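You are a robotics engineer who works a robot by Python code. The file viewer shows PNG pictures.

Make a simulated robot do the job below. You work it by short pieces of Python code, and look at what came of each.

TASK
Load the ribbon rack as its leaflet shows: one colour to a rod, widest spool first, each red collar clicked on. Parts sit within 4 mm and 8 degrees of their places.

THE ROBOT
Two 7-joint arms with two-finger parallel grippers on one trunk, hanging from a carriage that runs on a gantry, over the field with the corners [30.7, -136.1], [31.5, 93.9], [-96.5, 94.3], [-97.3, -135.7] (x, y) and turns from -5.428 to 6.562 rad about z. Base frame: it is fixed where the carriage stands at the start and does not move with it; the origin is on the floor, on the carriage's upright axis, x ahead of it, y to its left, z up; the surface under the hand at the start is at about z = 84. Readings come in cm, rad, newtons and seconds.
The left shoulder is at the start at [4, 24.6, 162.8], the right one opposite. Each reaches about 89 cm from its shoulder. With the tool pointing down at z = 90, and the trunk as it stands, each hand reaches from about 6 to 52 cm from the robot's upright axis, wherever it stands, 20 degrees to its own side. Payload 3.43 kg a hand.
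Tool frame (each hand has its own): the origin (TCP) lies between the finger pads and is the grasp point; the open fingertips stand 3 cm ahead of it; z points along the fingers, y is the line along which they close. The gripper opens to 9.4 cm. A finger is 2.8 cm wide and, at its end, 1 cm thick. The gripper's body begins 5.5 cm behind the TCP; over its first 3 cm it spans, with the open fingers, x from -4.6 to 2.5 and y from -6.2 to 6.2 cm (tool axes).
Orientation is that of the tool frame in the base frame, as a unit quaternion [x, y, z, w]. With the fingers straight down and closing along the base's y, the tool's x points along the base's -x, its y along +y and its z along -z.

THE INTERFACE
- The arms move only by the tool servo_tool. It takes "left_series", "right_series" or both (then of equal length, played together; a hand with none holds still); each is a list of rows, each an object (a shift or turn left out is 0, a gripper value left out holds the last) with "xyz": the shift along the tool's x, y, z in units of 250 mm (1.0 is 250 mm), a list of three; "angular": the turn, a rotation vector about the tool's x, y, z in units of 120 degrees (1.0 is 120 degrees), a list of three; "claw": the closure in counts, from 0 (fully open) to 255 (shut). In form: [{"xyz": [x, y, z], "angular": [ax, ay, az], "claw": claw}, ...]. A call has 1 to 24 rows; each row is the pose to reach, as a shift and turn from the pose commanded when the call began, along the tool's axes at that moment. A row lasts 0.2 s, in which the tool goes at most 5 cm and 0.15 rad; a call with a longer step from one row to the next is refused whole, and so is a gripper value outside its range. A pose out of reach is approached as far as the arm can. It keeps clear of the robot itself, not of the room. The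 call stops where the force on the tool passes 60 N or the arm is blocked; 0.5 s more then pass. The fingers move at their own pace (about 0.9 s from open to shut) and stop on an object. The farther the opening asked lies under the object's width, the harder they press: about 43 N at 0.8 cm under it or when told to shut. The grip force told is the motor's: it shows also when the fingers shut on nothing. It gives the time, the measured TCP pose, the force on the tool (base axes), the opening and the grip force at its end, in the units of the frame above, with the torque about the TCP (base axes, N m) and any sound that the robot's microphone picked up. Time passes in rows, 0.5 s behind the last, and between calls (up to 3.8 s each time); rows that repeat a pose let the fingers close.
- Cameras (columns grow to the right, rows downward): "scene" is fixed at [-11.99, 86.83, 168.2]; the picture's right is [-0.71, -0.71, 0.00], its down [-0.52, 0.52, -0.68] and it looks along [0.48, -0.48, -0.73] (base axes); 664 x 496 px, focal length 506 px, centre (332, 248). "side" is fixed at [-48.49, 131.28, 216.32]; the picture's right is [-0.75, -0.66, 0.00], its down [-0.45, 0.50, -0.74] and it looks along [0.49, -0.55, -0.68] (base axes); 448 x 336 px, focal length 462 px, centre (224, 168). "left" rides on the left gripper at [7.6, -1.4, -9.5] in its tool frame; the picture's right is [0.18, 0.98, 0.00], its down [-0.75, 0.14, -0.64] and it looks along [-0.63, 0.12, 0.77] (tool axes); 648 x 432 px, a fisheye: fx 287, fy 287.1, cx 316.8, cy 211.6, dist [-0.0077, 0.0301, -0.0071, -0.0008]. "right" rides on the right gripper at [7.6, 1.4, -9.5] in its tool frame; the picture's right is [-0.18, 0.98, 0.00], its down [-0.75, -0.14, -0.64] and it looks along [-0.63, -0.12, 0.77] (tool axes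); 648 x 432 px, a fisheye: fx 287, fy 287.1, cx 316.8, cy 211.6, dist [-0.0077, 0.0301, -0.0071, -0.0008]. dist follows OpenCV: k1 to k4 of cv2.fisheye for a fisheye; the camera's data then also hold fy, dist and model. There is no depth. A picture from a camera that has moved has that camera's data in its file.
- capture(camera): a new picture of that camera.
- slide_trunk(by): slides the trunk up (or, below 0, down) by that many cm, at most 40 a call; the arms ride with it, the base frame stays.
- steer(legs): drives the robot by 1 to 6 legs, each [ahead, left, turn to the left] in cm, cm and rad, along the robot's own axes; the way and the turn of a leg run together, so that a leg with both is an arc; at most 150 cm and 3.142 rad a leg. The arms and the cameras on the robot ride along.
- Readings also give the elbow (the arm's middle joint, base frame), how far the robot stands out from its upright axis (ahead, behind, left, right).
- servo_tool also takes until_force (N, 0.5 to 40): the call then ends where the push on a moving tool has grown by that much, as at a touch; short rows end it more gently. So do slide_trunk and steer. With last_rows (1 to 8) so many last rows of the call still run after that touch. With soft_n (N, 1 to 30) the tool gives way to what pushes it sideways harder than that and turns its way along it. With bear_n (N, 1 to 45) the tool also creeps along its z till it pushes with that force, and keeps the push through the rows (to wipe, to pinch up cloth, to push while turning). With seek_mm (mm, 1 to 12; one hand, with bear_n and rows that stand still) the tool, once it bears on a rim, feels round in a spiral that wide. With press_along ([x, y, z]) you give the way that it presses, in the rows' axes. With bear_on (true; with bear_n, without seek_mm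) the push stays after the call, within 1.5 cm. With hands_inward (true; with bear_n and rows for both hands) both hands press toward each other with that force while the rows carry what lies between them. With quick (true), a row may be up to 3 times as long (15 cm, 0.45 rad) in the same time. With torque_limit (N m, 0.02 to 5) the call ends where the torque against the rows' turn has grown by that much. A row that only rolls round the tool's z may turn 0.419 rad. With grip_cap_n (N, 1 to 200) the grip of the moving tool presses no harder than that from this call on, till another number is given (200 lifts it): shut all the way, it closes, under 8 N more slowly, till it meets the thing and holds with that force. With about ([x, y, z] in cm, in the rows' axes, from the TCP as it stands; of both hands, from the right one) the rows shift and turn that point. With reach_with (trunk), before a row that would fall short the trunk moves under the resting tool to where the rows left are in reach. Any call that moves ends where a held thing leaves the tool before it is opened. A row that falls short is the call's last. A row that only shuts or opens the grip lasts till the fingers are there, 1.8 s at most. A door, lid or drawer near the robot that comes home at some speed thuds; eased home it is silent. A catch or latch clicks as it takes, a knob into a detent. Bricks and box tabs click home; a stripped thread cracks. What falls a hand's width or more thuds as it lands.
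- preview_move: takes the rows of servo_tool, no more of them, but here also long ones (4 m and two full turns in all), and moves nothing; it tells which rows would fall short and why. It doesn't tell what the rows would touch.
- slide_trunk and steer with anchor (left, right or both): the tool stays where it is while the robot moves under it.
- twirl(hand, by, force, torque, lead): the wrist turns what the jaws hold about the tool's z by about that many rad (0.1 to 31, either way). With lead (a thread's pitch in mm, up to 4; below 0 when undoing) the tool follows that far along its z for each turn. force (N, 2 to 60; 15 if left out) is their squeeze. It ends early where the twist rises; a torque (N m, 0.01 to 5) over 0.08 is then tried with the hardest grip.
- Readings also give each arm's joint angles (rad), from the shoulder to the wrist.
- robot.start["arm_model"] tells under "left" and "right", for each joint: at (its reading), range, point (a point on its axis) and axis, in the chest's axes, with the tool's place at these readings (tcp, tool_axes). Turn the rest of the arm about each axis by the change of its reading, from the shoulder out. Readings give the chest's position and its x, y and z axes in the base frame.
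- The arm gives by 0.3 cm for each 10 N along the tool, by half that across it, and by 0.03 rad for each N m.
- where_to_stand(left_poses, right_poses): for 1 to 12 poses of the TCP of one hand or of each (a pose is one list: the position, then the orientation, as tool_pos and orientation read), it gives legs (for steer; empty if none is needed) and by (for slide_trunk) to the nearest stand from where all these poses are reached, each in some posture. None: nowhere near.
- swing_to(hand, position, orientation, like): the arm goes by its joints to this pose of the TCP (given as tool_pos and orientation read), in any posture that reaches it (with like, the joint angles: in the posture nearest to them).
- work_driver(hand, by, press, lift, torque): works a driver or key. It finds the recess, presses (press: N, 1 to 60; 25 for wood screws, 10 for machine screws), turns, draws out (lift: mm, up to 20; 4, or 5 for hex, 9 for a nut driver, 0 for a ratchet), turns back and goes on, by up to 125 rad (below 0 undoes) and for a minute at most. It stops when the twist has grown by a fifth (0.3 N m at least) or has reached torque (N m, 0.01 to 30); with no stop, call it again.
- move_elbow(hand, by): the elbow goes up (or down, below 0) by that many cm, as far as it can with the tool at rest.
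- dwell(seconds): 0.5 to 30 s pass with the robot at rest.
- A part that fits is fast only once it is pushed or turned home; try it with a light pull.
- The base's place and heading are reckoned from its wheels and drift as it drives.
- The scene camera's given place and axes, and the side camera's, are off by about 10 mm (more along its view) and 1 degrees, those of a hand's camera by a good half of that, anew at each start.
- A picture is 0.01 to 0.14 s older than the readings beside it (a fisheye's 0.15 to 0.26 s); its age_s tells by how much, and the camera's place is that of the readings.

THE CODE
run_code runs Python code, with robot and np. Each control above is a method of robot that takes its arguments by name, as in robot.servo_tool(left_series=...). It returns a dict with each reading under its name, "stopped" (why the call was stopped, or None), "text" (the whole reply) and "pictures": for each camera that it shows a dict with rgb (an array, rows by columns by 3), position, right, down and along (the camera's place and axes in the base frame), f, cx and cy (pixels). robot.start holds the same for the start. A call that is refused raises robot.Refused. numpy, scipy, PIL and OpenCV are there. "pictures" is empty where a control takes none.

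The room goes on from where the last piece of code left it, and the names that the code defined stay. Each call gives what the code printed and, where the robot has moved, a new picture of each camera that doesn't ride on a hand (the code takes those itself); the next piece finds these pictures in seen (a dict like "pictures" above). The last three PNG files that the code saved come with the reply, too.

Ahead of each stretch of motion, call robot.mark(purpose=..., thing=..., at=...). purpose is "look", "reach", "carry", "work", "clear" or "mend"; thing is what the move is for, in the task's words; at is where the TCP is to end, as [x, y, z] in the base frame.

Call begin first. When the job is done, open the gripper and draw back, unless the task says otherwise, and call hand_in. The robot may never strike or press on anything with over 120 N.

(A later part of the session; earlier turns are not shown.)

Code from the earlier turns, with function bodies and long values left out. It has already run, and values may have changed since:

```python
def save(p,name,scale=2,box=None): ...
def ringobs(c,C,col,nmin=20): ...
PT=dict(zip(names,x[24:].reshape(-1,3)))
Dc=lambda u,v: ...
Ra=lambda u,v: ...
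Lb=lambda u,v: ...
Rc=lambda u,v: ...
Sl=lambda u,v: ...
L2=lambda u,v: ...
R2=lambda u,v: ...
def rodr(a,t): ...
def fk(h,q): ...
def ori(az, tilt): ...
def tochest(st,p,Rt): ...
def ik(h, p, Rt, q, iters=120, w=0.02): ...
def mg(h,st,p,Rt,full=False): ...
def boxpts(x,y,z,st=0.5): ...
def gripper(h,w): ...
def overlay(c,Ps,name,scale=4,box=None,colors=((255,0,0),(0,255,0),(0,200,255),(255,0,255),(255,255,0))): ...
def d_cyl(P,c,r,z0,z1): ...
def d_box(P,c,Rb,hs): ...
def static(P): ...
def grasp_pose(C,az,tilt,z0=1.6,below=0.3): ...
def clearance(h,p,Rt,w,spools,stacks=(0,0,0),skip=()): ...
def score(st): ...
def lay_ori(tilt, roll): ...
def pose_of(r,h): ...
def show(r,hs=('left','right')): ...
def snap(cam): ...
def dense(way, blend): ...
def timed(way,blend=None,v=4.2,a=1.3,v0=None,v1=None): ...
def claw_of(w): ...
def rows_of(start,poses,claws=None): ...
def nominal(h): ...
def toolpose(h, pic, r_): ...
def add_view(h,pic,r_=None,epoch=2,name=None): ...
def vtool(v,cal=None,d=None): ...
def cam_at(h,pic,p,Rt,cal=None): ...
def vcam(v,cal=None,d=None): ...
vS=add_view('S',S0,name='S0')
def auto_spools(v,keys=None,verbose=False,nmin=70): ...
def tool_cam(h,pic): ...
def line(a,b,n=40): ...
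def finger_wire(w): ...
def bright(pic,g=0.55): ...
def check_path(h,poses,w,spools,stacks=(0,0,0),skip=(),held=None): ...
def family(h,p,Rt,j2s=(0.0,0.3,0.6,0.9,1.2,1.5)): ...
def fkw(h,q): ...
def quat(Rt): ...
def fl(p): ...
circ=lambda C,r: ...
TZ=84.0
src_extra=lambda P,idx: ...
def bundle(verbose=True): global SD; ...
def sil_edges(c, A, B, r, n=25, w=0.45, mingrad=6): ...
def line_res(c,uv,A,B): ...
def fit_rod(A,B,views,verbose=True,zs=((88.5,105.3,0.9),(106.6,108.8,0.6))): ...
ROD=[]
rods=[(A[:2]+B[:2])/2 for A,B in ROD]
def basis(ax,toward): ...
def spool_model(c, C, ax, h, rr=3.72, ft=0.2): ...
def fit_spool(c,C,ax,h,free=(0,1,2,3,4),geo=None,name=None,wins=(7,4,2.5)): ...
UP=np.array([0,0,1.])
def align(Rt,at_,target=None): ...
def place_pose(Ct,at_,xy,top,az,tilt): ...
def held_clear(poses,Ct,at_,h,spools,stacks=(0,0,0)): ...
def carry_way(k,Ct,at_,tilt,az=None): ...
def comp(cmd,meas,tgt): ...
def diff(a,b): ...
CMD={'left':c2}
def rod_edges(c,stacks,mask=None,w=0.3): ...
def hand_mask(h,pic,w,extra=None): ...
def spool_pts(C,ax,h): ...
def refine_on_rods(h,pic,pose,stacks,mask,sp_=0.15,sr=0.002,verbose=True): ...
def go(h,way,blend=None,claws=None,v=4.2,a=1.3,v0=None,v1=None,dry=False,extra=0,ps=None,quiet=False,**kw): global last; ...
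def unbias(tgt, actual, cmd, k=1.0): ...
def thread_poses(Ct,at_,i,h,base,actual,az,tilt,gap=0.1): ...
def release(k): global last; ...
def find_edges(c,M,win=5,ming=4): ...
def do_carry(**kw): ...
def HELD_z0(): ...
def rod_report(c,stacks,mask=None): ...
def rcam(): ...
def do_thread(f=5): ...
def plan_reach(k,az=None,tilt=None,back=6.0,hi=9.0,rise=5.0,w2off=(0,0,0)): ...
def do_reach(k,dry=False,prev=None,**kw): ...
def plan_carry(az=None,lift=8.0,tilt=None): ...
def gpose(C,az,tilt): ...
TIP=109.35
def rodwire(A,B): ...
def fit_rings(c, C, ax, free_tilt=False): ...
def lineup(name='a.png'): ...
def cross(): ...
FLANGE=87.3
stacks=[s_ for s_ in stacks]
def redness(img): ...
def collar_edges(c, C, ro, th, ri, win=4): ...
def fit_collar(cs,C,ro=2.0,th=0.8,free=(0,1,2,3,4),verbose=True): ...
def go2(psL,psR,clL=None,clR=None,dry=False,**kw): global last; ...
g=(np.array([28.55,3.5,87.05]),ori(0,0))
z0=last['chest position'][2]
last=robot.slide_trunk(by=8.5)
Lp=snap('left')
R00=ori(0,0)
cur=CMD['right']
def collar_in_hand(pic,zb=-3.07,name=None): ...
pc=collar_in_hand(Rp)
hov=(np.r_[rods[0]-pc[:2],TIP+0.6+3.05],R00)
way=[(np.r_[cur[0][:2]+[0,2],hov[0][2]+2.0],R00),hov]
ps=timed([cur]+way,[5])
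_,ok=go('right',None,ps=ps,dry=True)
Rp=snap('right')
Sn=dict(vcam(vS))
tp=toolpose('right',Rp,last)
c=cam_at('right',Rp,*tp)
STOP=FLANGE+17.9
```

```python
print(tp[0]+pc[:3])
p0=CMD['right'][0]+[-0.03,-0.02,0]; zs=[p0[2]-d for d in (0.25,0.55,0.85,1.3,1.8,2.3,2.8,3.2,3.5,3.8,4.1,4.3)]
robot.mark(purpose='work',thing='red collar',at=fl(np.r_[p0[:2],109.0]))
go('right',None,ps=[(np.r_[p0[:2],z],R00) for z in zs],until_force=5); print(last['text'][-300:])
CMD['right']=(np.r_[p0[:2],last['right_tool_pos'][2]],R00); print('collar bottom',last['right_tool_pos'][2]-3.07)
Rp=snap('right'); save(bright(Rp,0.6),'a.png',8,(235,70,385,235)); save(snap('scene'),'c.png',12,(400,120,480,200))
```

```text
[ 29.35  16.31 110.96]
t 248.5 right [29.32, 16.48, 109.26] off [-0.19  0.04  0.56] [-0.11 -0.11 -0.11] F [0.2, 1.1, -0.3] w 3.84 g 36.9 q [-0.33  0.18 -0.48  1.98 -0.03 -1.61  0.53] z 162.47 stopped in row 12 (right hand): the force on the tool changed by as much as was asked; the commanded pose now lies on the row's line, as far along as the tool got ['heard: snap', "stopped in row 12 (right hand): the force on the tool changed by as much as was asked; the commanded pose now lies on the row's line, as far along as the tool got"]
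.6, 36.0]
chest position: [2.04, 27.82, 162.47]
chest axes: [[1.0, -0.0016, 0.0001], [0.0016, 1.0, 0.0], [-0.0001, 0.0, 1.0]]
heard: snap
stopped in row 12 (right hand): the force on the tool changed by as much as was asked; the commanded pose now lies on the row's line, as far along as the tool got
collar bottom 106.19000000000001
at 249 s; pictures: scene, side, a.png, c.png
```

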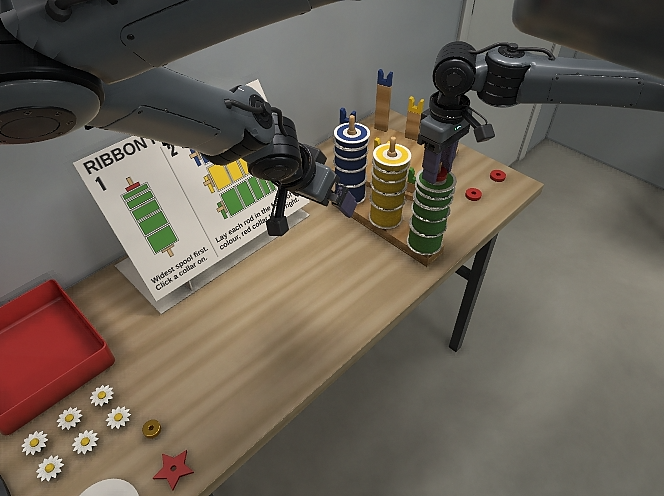

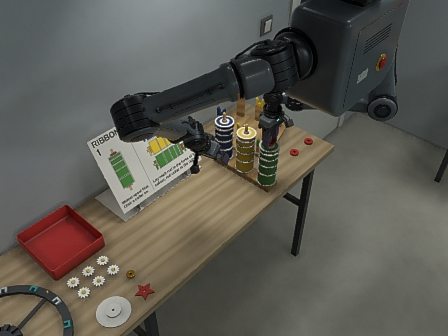

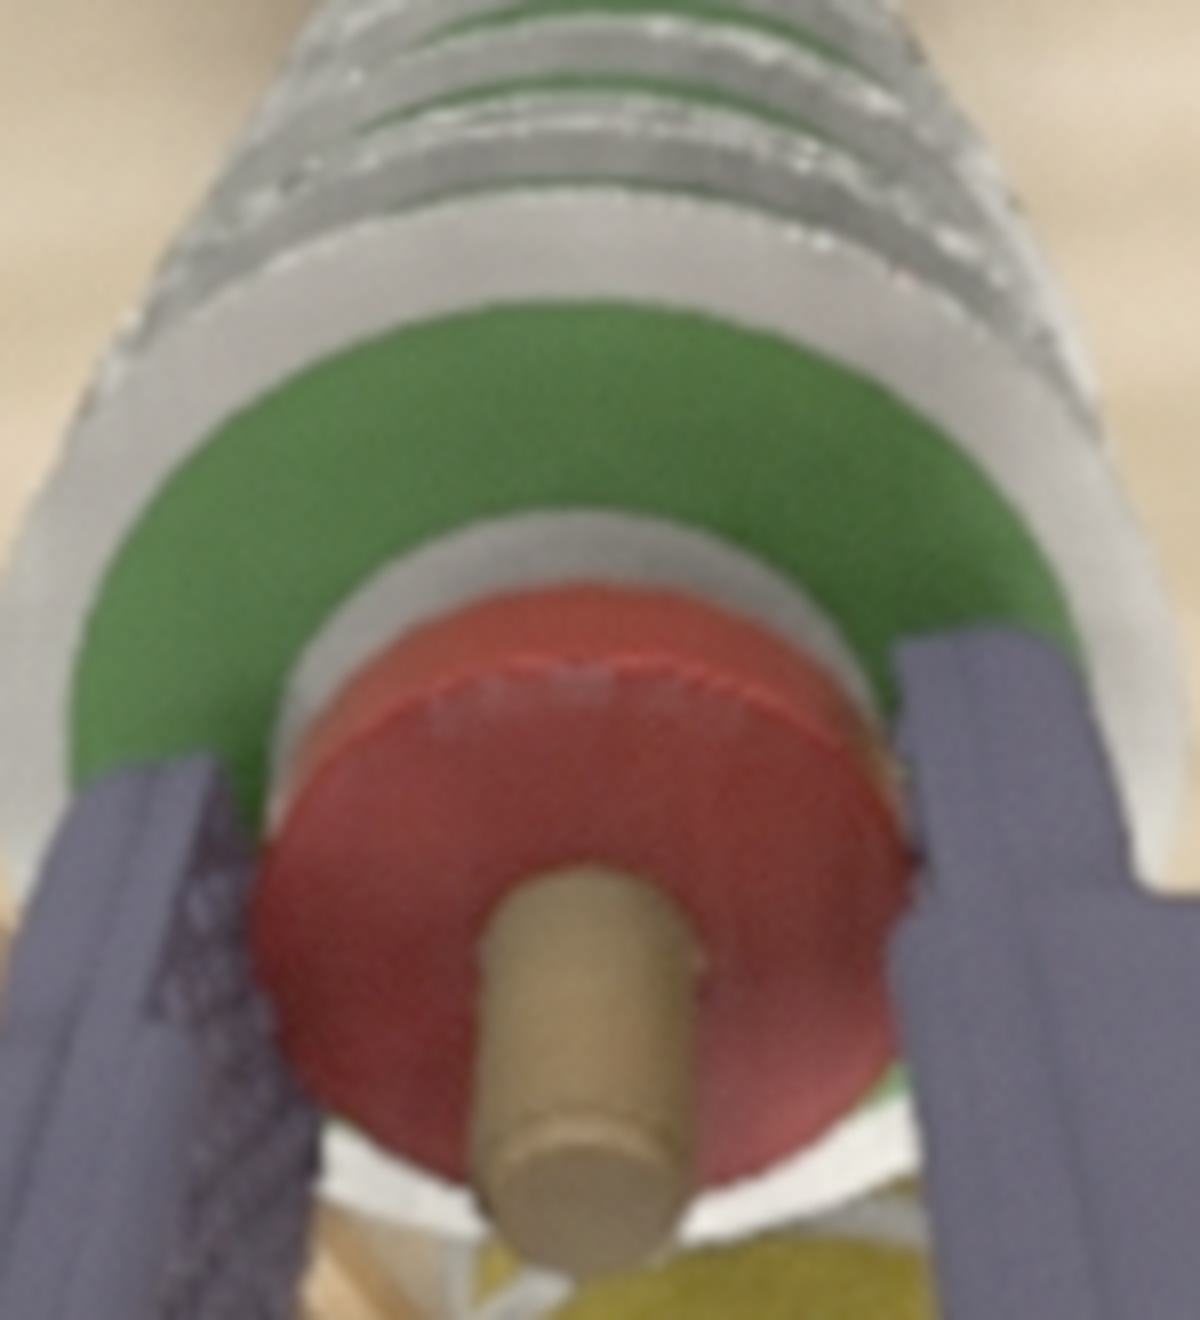

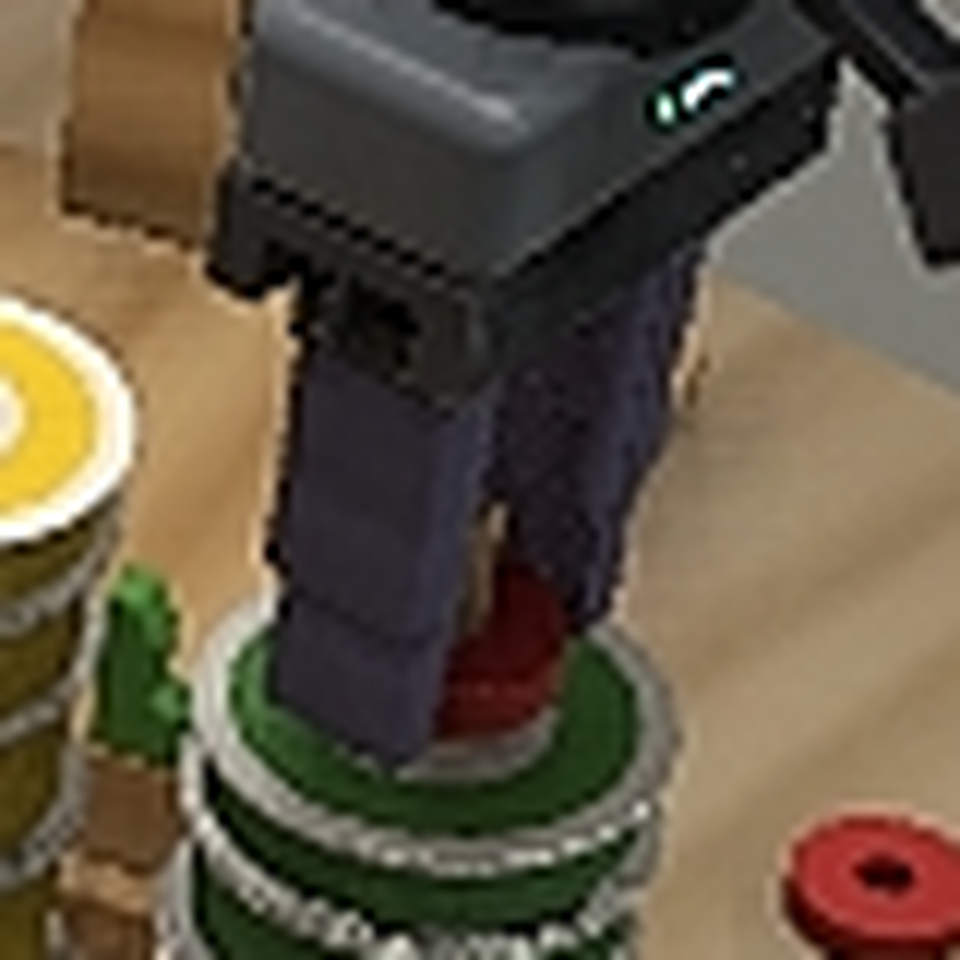

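```python
p0=CMD['right'][0].copy(); up=(p0+[0,0,0.35],R00)
go('right',None,ps=[up,up,up,up]); print(last['text'][-200:])
Rq=snap('right'); save(bright(Rq,0.6),'a.png',8,(235,70,385,235))
for pic_ in (Rp,Rq): print(fit_rings(cam_at('right',pic_,np.zeros(3),R00),np.array([0,-0.1,-3.9]),UP))
```

```text
t 250.1 right [29.39, 16.36, 109.65] off [-0.12 -0.08  0.04] [-0.11 -0.11 -0.11] F [0.0, -0.3, -1.6] w 3.84 g 36.8 q [-0.33  0.18 -0.48  2.   -0.03 -1.62  0.53] z 162.48  
0.2]
robot x, y, heading: [2.04, 27.95, -0.002]
stands out: [39.2, 11.5, 59.6, 36.0]
chest position: [2.03, 27.82, 162.48]
chest axes: [[1.0, -0.0017, 0.0], [0.0017, 1.0, 0.0001], [0.0, -0.0001, 1.0]]
(array([-0.23, -0.13, -3.63]), 46, np.float64(0.42957315256959283))
(array([-0.23, -0.13, -3.63]), 46, np.float64(0.4204562986071674))
at 250 s; pictures: scene, side, a.png
```

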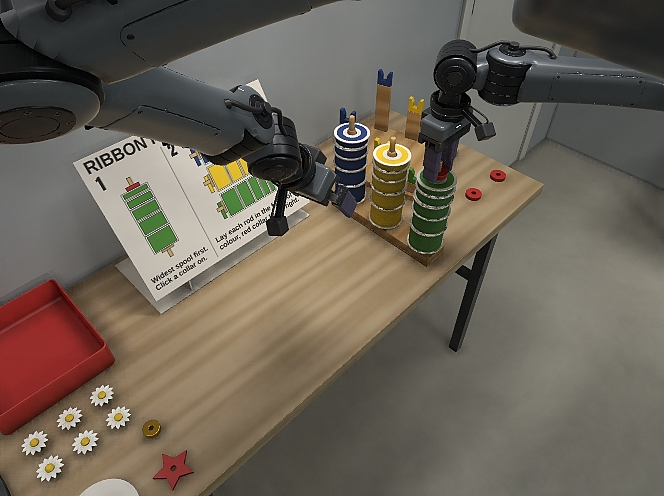

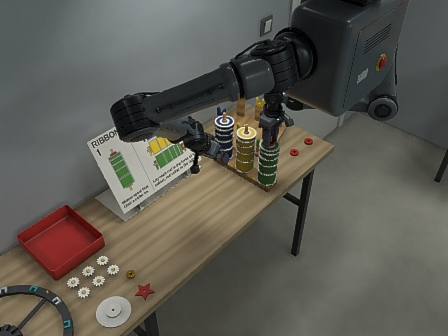

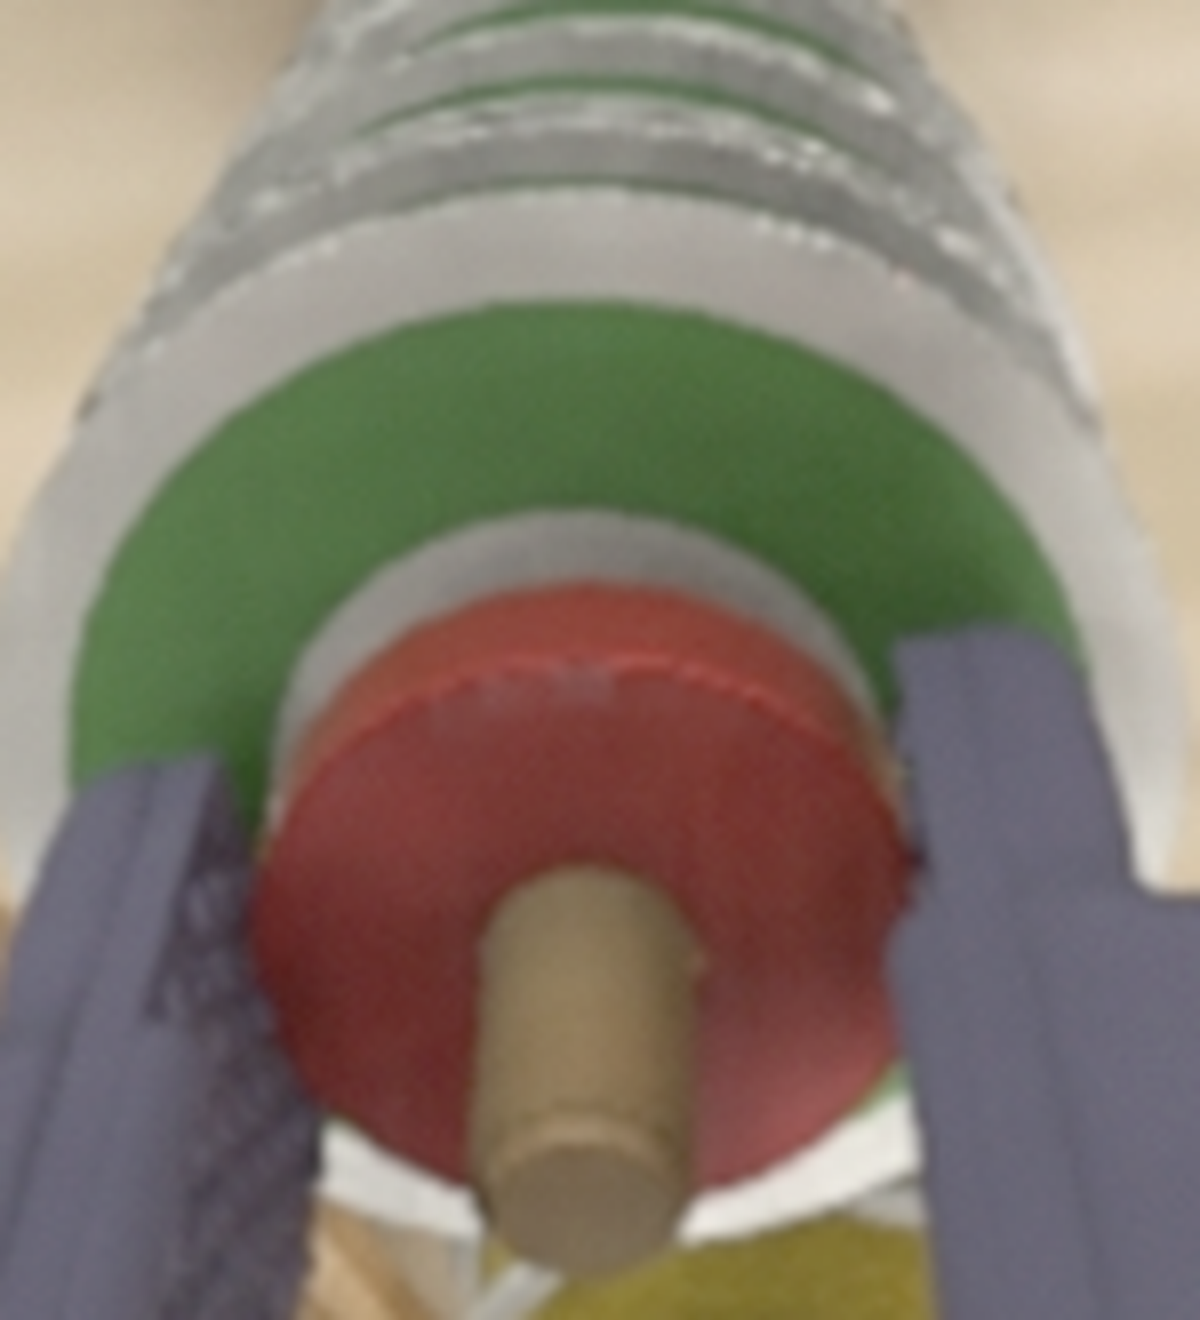

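```python
def collar_let_go():
    robot.mark(purpose='clear',thing='red collar',at=fl(CMD['right'][0]+[0,0,5]))
    p=CMD['right'][0].copy(); dn=(p-[0,0,0.35],R00)
    go('right',None,ps=[dn,dn],claws={1:claw_of(5.8)}); assert last['right_width']>5.5
def collar_fetch(k,off=(0.15,0)):
    cur=CMD['right']; g=(np.r_[PT[k][:2]+off,87.12],R00)
    way=[(cur[0]+[0,0,5.6],R00),(np.r_[cur[0][0]*0.7+g[0][0]*0.3,cur[0][1]-11,cur[0][2]+5.0],R00),(g[0]+[0,0,9],R00),g]
    ps=timed([cur]+way,[2.2,4,4.5])+[g]; _,ok=go('right',None,ps=ps,dry=True,quiet=True)
    fine=[q for a,b in zip([cur]+ps[:-1],ps) for q in (((a[0]+b[0])/2,b[1]),b)]
    cp_=check_path('right',fine,5.8,[],stacks,skip=('table',)); print(len(ps),cp_); assert ok and cp_[0][0]>0.6
    robot.mark(purpose='reach',thing='red collar',at=fl(g[0]))
    go('right',None,ps=ps,claws={-1:claw_of(3.0)}); assert 3.6<last['right_width']<4.1 and not last.get('bad')
    pic=snap('right'); return pic,collar_in_hand(pic,zb=TZ-last['right_tool_pos'][2],name='b.png')
def collar_carry(i,pc):
    cur=CMD['right']; hov=(np.r_[rods[i]-pc[:2]+[-0.05,-0.08],TIP+0.6+3.1],R00)
    way=[(cur[0]+[0,0,10],R00),(np.r_[hov[0][0]-5,hov[0][1]-11,hov[0][2]+2.2],R00),hov]
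    ps=timed([cur]+way,[5,5]); _,ok=go('right',None,ps=ps,dry=True,quiet=True)
    fine=[q for a,b in zip([cur]+ps[:-1],ps) for q in (((a[0]+b[0])/2,b[1]),b)]
    cp_=check_path('right',fine[:-8],3.9,[],stacks,skip=('table',)); print(len(ps),cp_); assert ok and cp_[0][0]>0.9
    robot.mark(purpose='carry',thing='red collar',at=fl(np.r_[rods[i],109.3]))
    go('right',None,ps=ps); assert not last.get('bad')
    Rp=snap('right'); tp=toolpose('right',Rp,last); c=cam_at('right',Rp,*tp)
    pc2=collar_in_hand(Rp,zb=pc[2]-pc[4]); print('collar',tp[0]+pc2[:3],'rod',rods[i],'rings',fit_rings(c,np.r_[rods[i],STOP+0.1],UP))
    overlay(bright(c,0.6),[rodwire(*r_) for r_ in ROD],'a.png',8,(235,70,385,235)); save(snap('left'),'c.png',8,(240,180,410,280)); return tp,pc2,c
collar_let_go()
pic,pc=collar_fetch('col2')
tp,pc,c=collar_carry(1,pc)
```

```text
t 251.2 right [29.38, 16.43, 109.27] off [-0.13 -0.01  0.01] [-0.11 -0.11 -0.11] F [-0.2, 0.4, -0.1] w 5.78 g 0.1 q [-0.33  0.18 -0.48  1.99 -0.03 -1.61  0.53] z 162.48  
16 [(1.5, 'rod0', 4), (1.5, 'stack0', 0), (1.9, 'rod0', 1)]
t 255.4 right [32.49, -8.51, 87.17] off [-0.07 -0.05  0.05] [-0.11 -0.11 -0.11] F [0.0, 0.3, 0.3] w 3.87 g 39.6 q [-0.09  0.02  0.35  1.07 -0.09 -0.98 -0.26] z 162.48  
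collar [ 0.12 -0.09 -2.17  1.99  1.  ] 1 62 0.09
14 [(4.1, 'rod1', 19), (5.8, 'fork00', 0), (5.9, 'fork00', 1)]
t 258.5 right [40.75, 16.28, 113.05] off [-0.04 -0.05  0.  ] [-0.11 -0.11 -0.11] F [-0.3, 0.4, -0.6] w 3.86 g 39.5 q [-0.06  0.03 -0.36  1.82  0.01 -1.75  0.35] z 162.48  
collar [ 0.12 -0.08 -2.16  1.99  1.01] 1 61 0.15
collar [ 40.84  16.17 110.93] rod [40.96 16.32] rings (array([ 41.02,  16.57, 105.44]), 53, np.float64(0.17916120961413567))
at 259 s; pictures: scene, side, b.png, a.png, c.png
```

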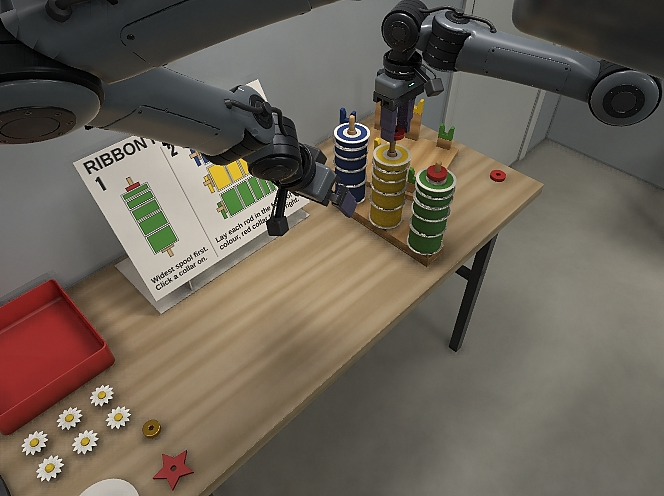

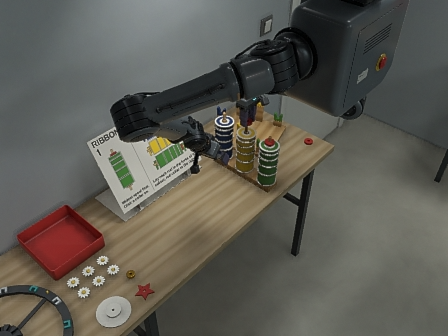

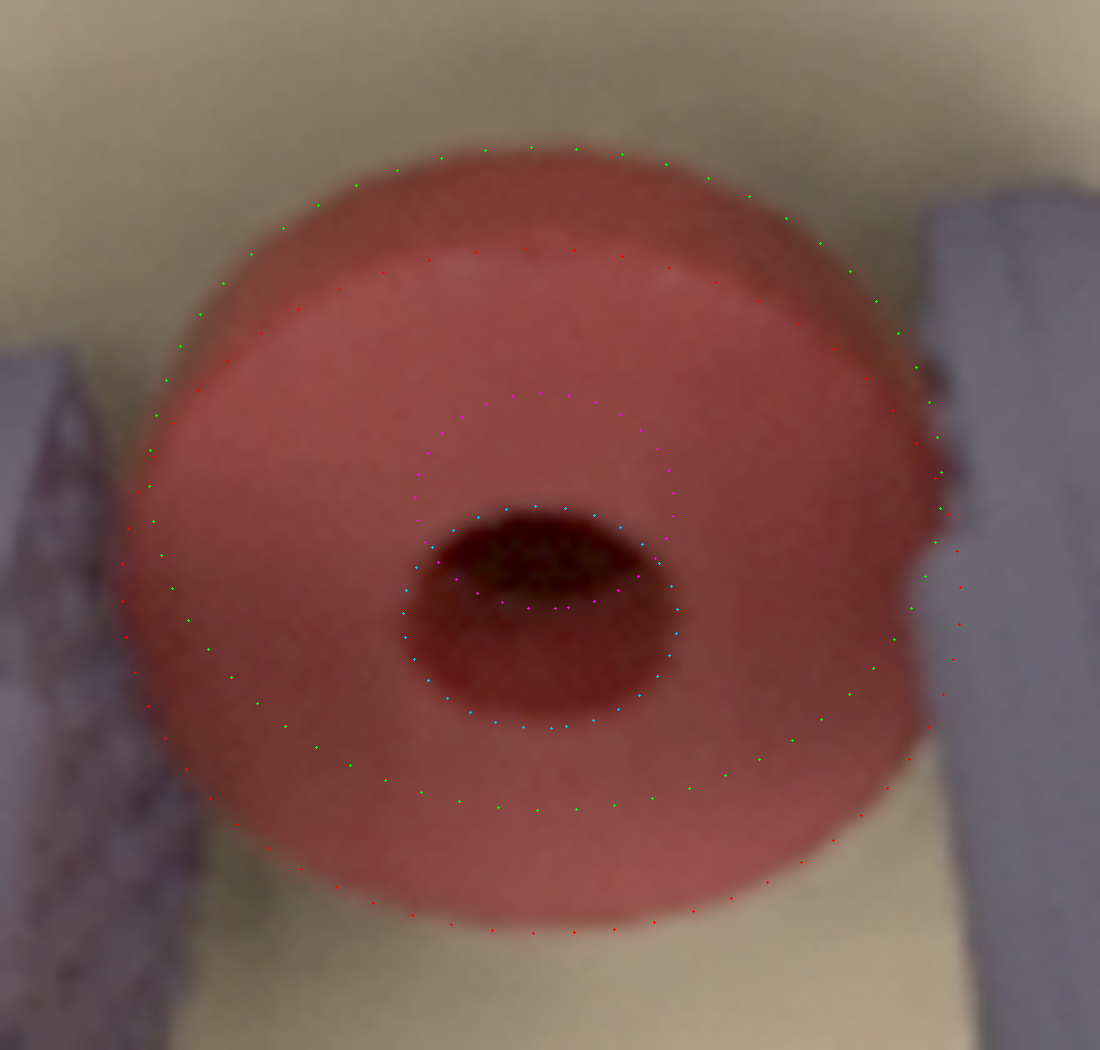

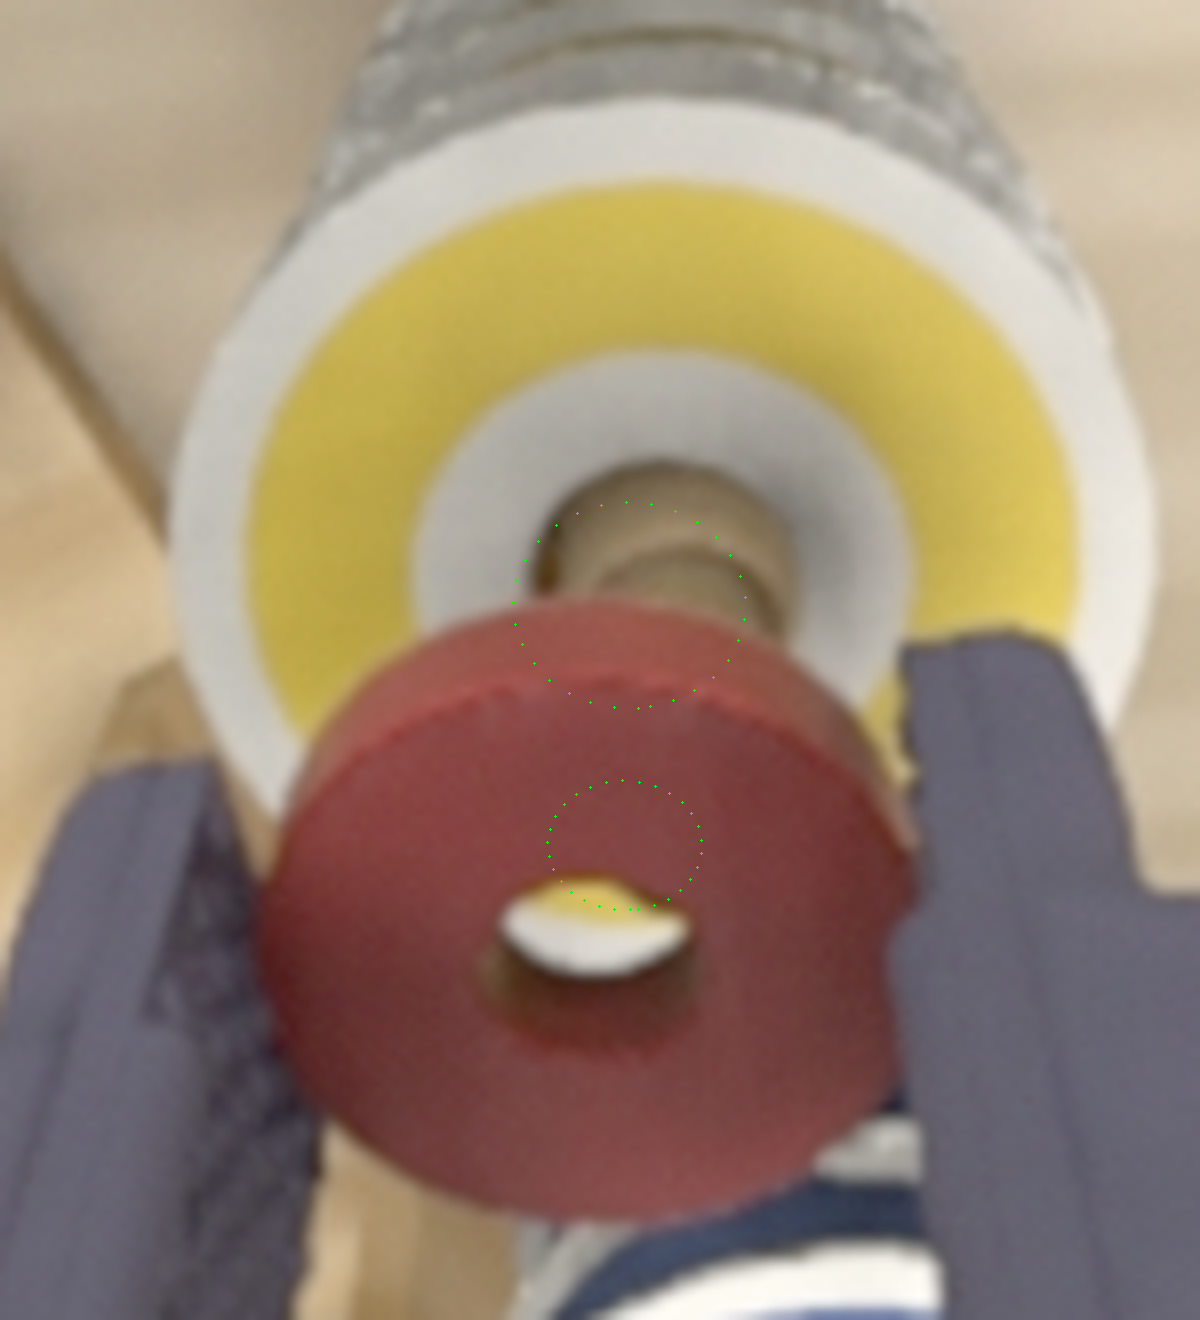

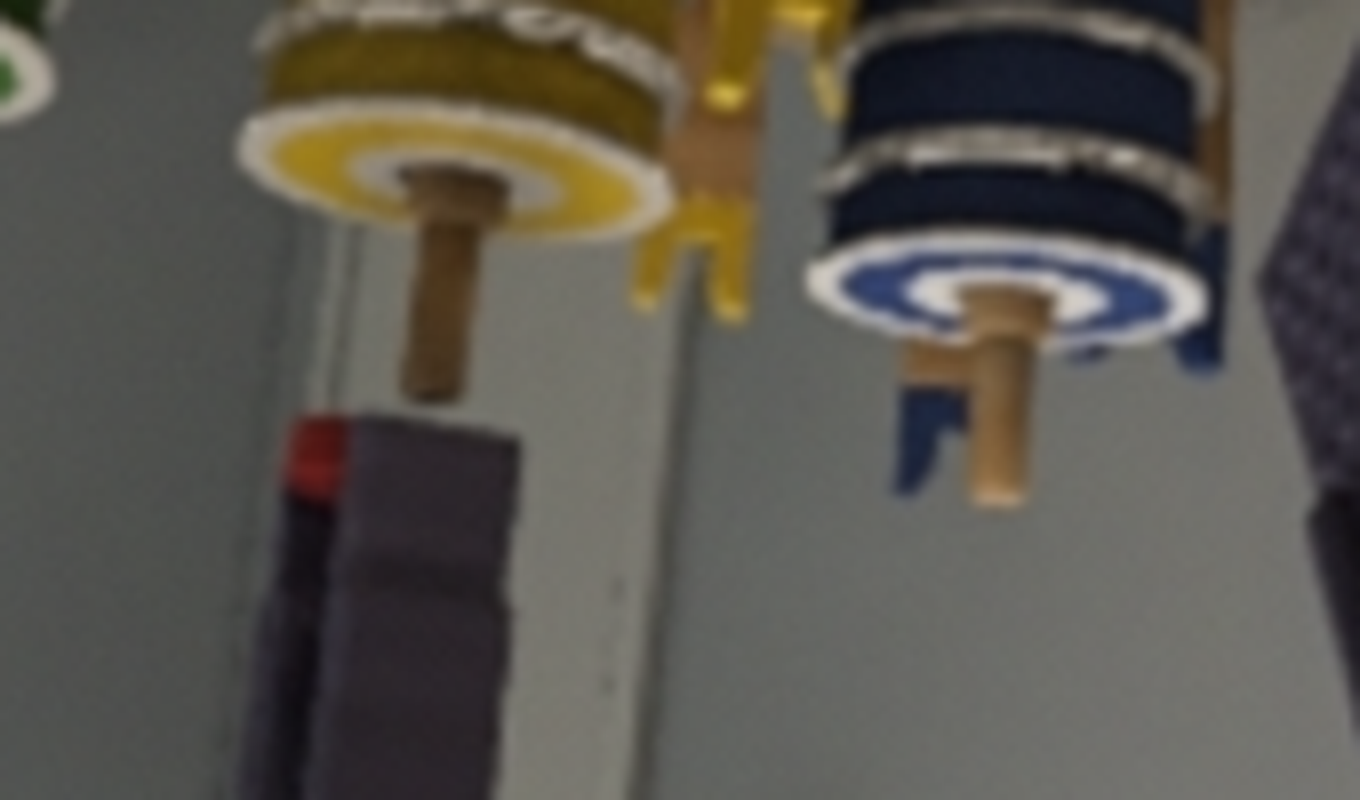

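```python
Rp=snap('right'); tp=toolpose('right',Rp,last); c=cam_at('right',Rp,*tp); print(Rp['age_s'],tp[0],Rp['position'])
print('rings',fit_rings(c,np.r_[rods[1],STOP+0.1],UP),fit_rings(c,np.r_[rods[2],STOP+0.1],UP))
Sn=dict(vcam(vS)); Sn['rgb']=snap('scene')['rgb']; print('scene',*rod_report(Sn,stacks),sep='\n')
Lp=snap('left'); cl=cam_at('left',Lp,*toolpose('left',Lp,last)); print('left',*rod_report(cl,stacks),sep='\n')
for i in (1,2): print(fit_rings(cl,np.r_[rods[i],STOP+0.1],UP))
for i,col in enumerate('gyb'):
    o=ringobs(Sn,np.r_[rods[i],STOP+0.1],col,10); print(i,None if o is None else (o['Q'],o['n'],o['e'],o['rm']))
overlay(c,[rodwire(*r_) for r_ in ROD]+[circ(PT['col3'],2)],'a.png',2)
Cc=tp[0]+pc[:3]; overlay(cl,[rodwire(*r_) for r_ in ROD]+[np.vstack([circ(Cc,2),circ(Cc-[0,0,1],2)])],'b.png',8,(240,180,410,280))
overlay(Sn,[rodwire(*r_) for r_ in ROD]+[np.vstack([circ(Cc,2),circ(Cc-[0,0,1],2)])],'c.png',12,(360,100,440,180))
```

```text
0.217 [ 40.71  16.25 113.09] [ 32.98  17.66 122.65]
rings (array([ 41.02,  16.57, 105.44]), 53, np.float64(0.15193059720617821)) (array([ 52.53,  16.55, 105.37]), 49, np.float64(0.09132536543307405))
scene
rod0 r0.6 n8 off -0.08 along [0.86 0.51]
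rod1 r0.6 n8 off -0.04 along [0.8 0.6]
rod2 r0.6 n12 off -0.07 along [0.74 0.67]
left
rod1 r0.6 n12 off 0.10 along [0.97 0.26]
rod2 r0.6 n10 off 0.10 along [0.87 0.49]
(array([ 41.22,  15.56, 105.04]), 73, np.float64(0.10404412777473152))
(array([ 52.98,  15.5 , 105.02]), 76, np.float64(0.16279889924742247))
0 (array([ 29.35,  16.38, 105.3 ]), 58, np.float64(0.02049109943933569), np.float64(2.705588736844715))
1 (array([ 40.82,  16.27, 105.3 ]), 87, np.float64(0.019596635935671625), np.float64(2.680214061701602))
2 (array([ 52.38,  16.24, 105.3 ]), 88, np.float64(0.024503490522113314), np.float64(2.683576305005286))
at 259 s; pictures: a.png, b.png, c.png
```

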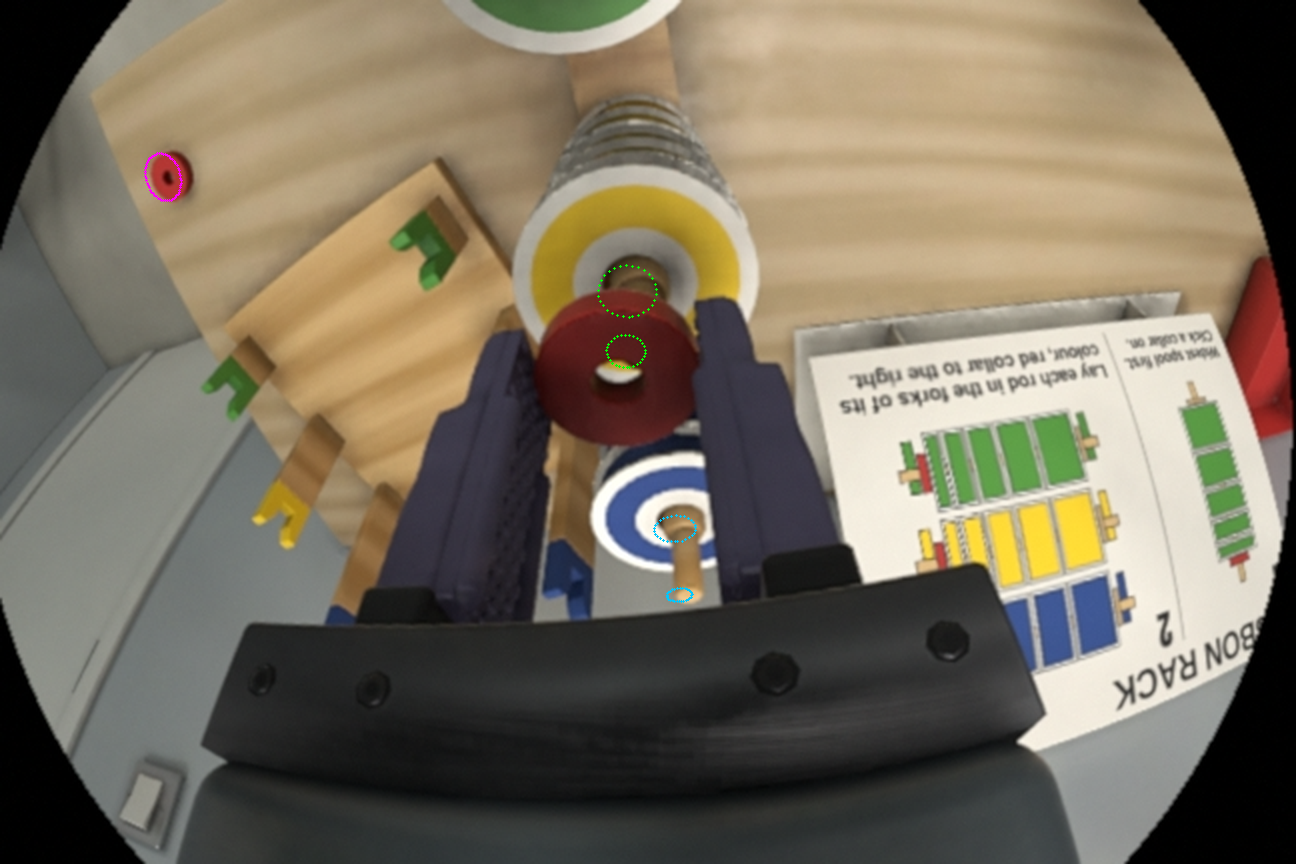

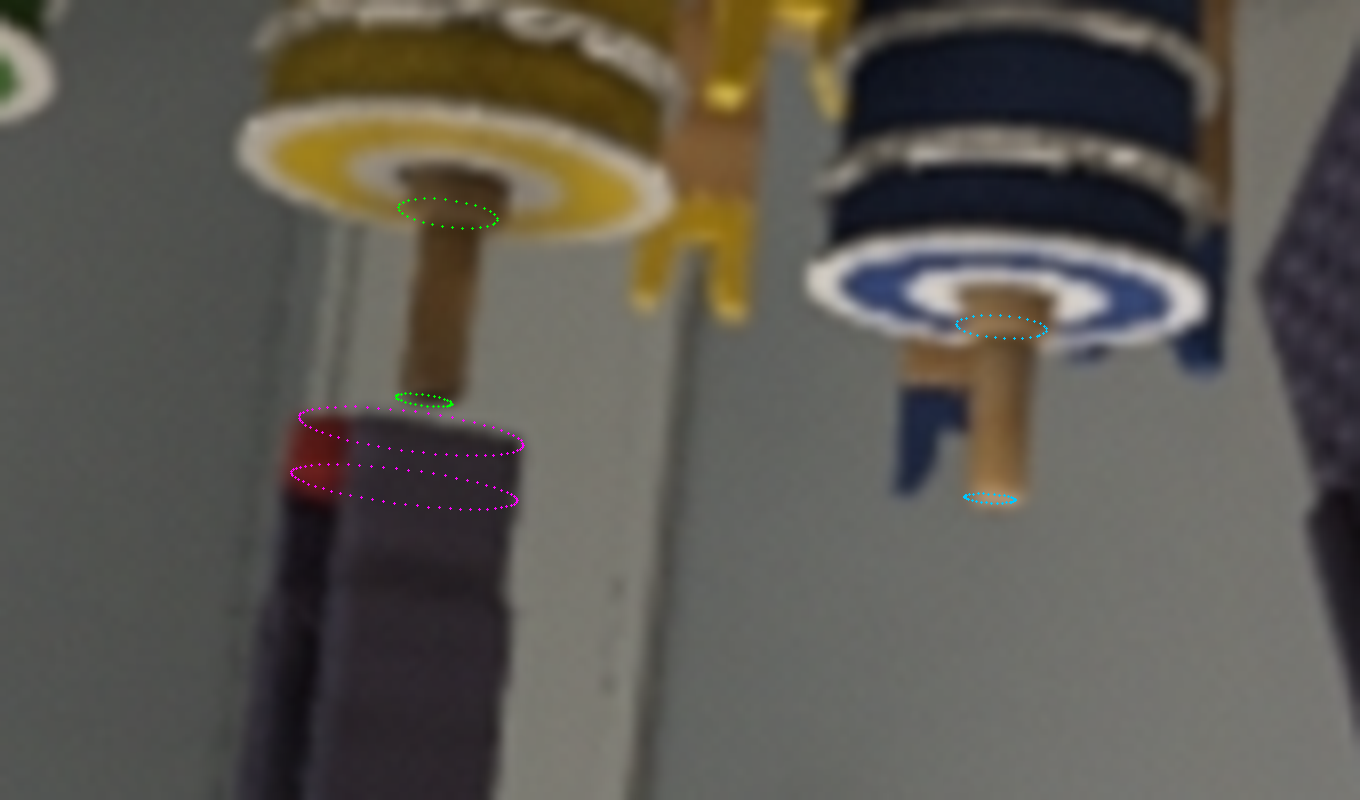

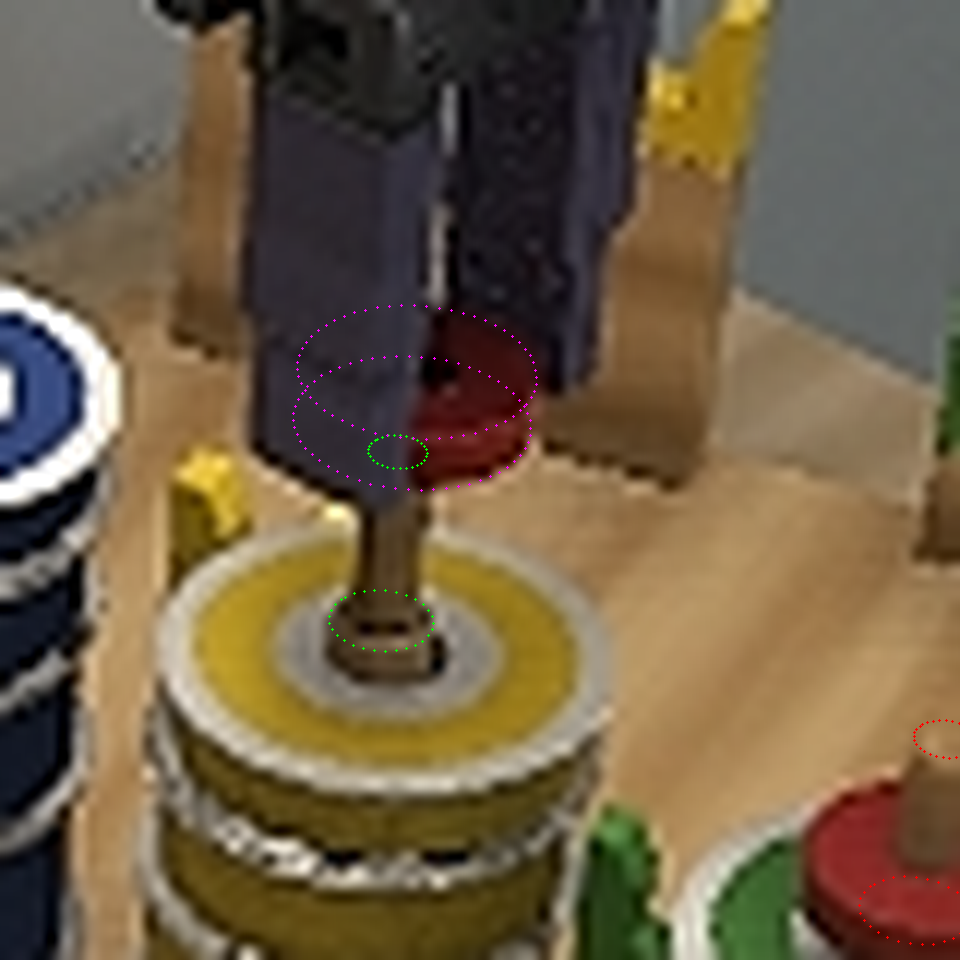

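```python
p0=CMD['right'][0]+[0.17,0.53,-0.25]
go('right',None,ps=[((CMD['right'][0]+p0)/2,R00),(p0,R00)])
Rp=snap('right'); c=cam_at('right',Rp,np.zeros(3),R00); zt=TIP-last['right_tool_pos'][2]
def axis_overlay(Rp,pc,name='a.png'):
    c=cam_at('right',Rp,np.zeros(3),R00); z=last['right_tool_pos'][2]
    overlay(bright(c,0.6),[np.vstack([circ(np.r_[pc[:2],TIP-z],0.5),circ(np.r_[pc[:2],TIP-0.1-z],0.6)[::3]]),circ(np.r_[pc[:2],106.15-z],0.6),circ(np.r_[pc[:2],STOP+0.1-z],0.93)],name,12,(265,110,355,205))
    print('rings rel. collar',fit_rings(c,np.r_[pc[:2],STOP+0.1-z],UP)[0]-np.r_[pc[:2],STOP+0.1-z])
axis_overlay(Rp,pc); save(snap('left'),'c.png',8,(240,180,410,280))
```

```text
t 259.4 right [40.98, 16.88, 112.81] off [0.02 0.02 0.01] [-0.11 -0.11 -0.11] F [0.5, 0.5, -0.5] w 3.86 g 39.3 q [-0.05  0.02 -0.38  1.8   0.02 -1.74  0.36] z 162.48  
rings rel. collar [-0.25 -0.56  0.18]
at 259 s; pictures: scene, side, a.png, c.png
```

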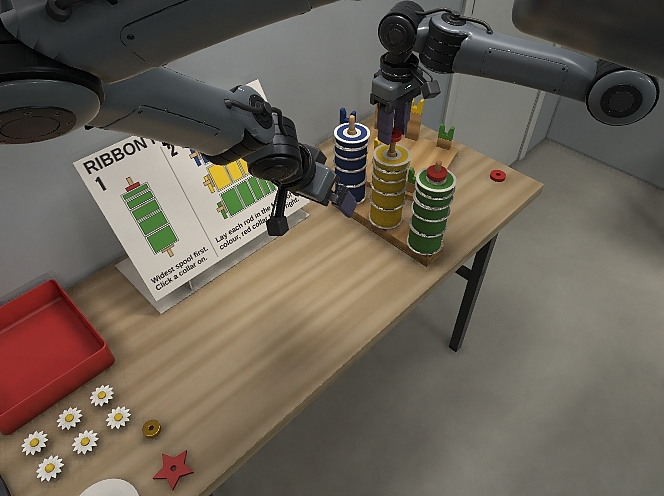

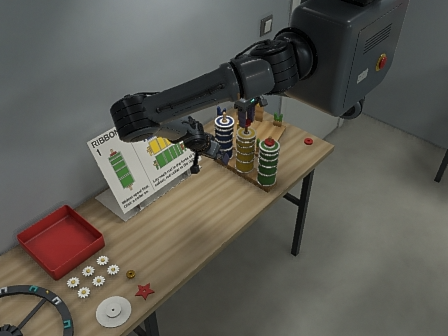

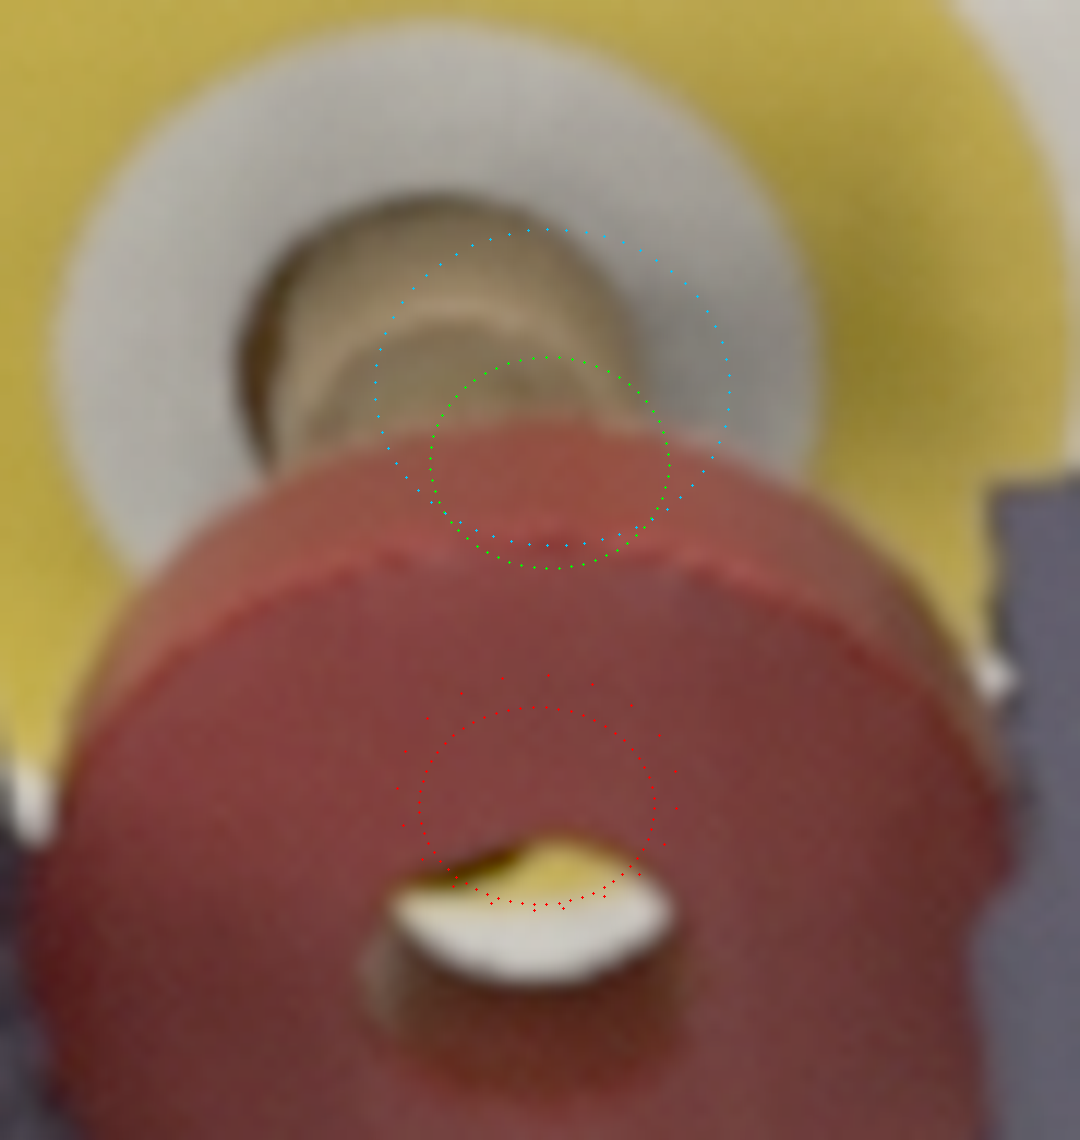

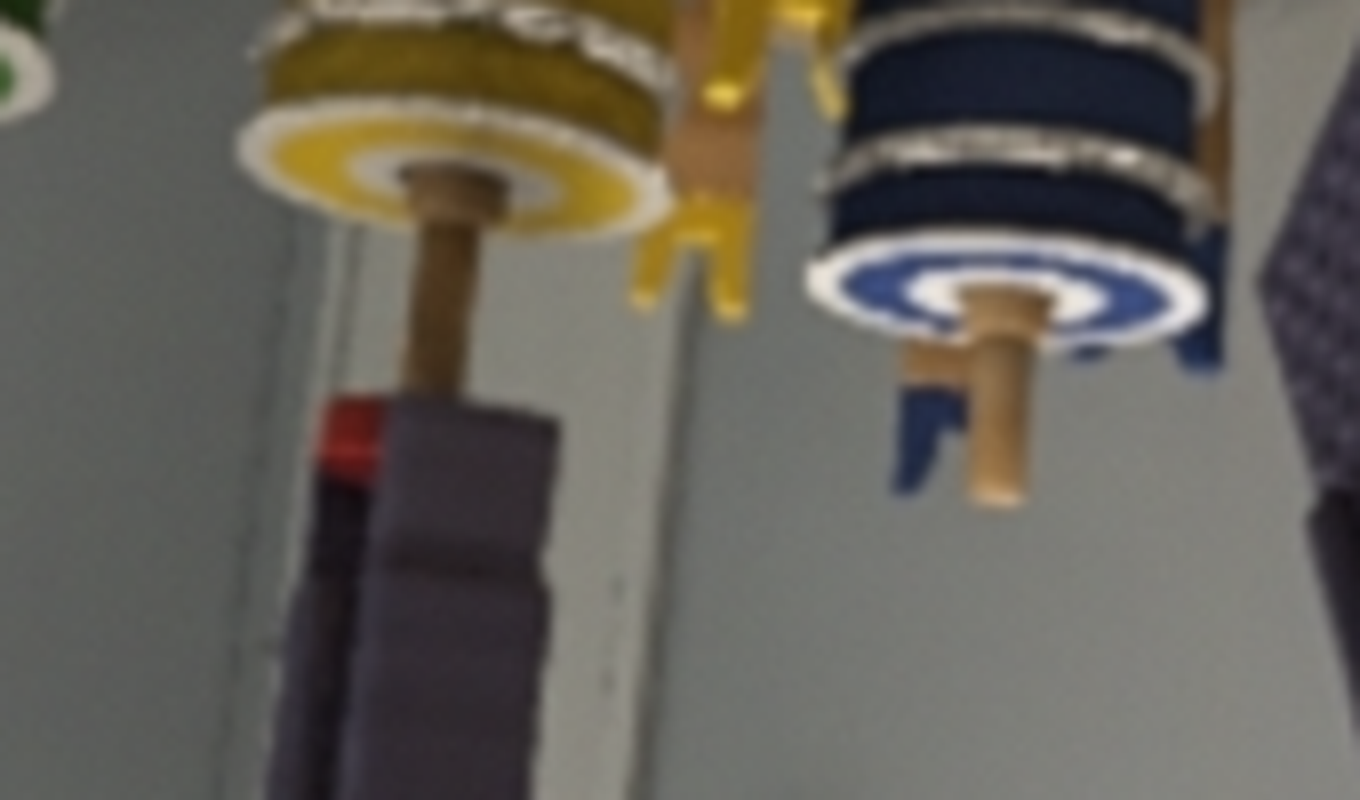

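```python
last=robot.dwell(seconds=0.5); print(last['time_s'],last['right_tool_pos'])
Rp=snap('right'); axis_overlay(Rp,pc); print('as read: rod - collar',rods[1]-(np.array(last['right_tool_pos'][:2])+pc[:2]))
```

```text
259.9 [40.98, 16.87, 112.81]
rings rel. collar [-0.21 -0.63  0.18]
as read: rod - collar [-0.14 -0.47]
at 260 s; pictures: scene, side, a.png
```

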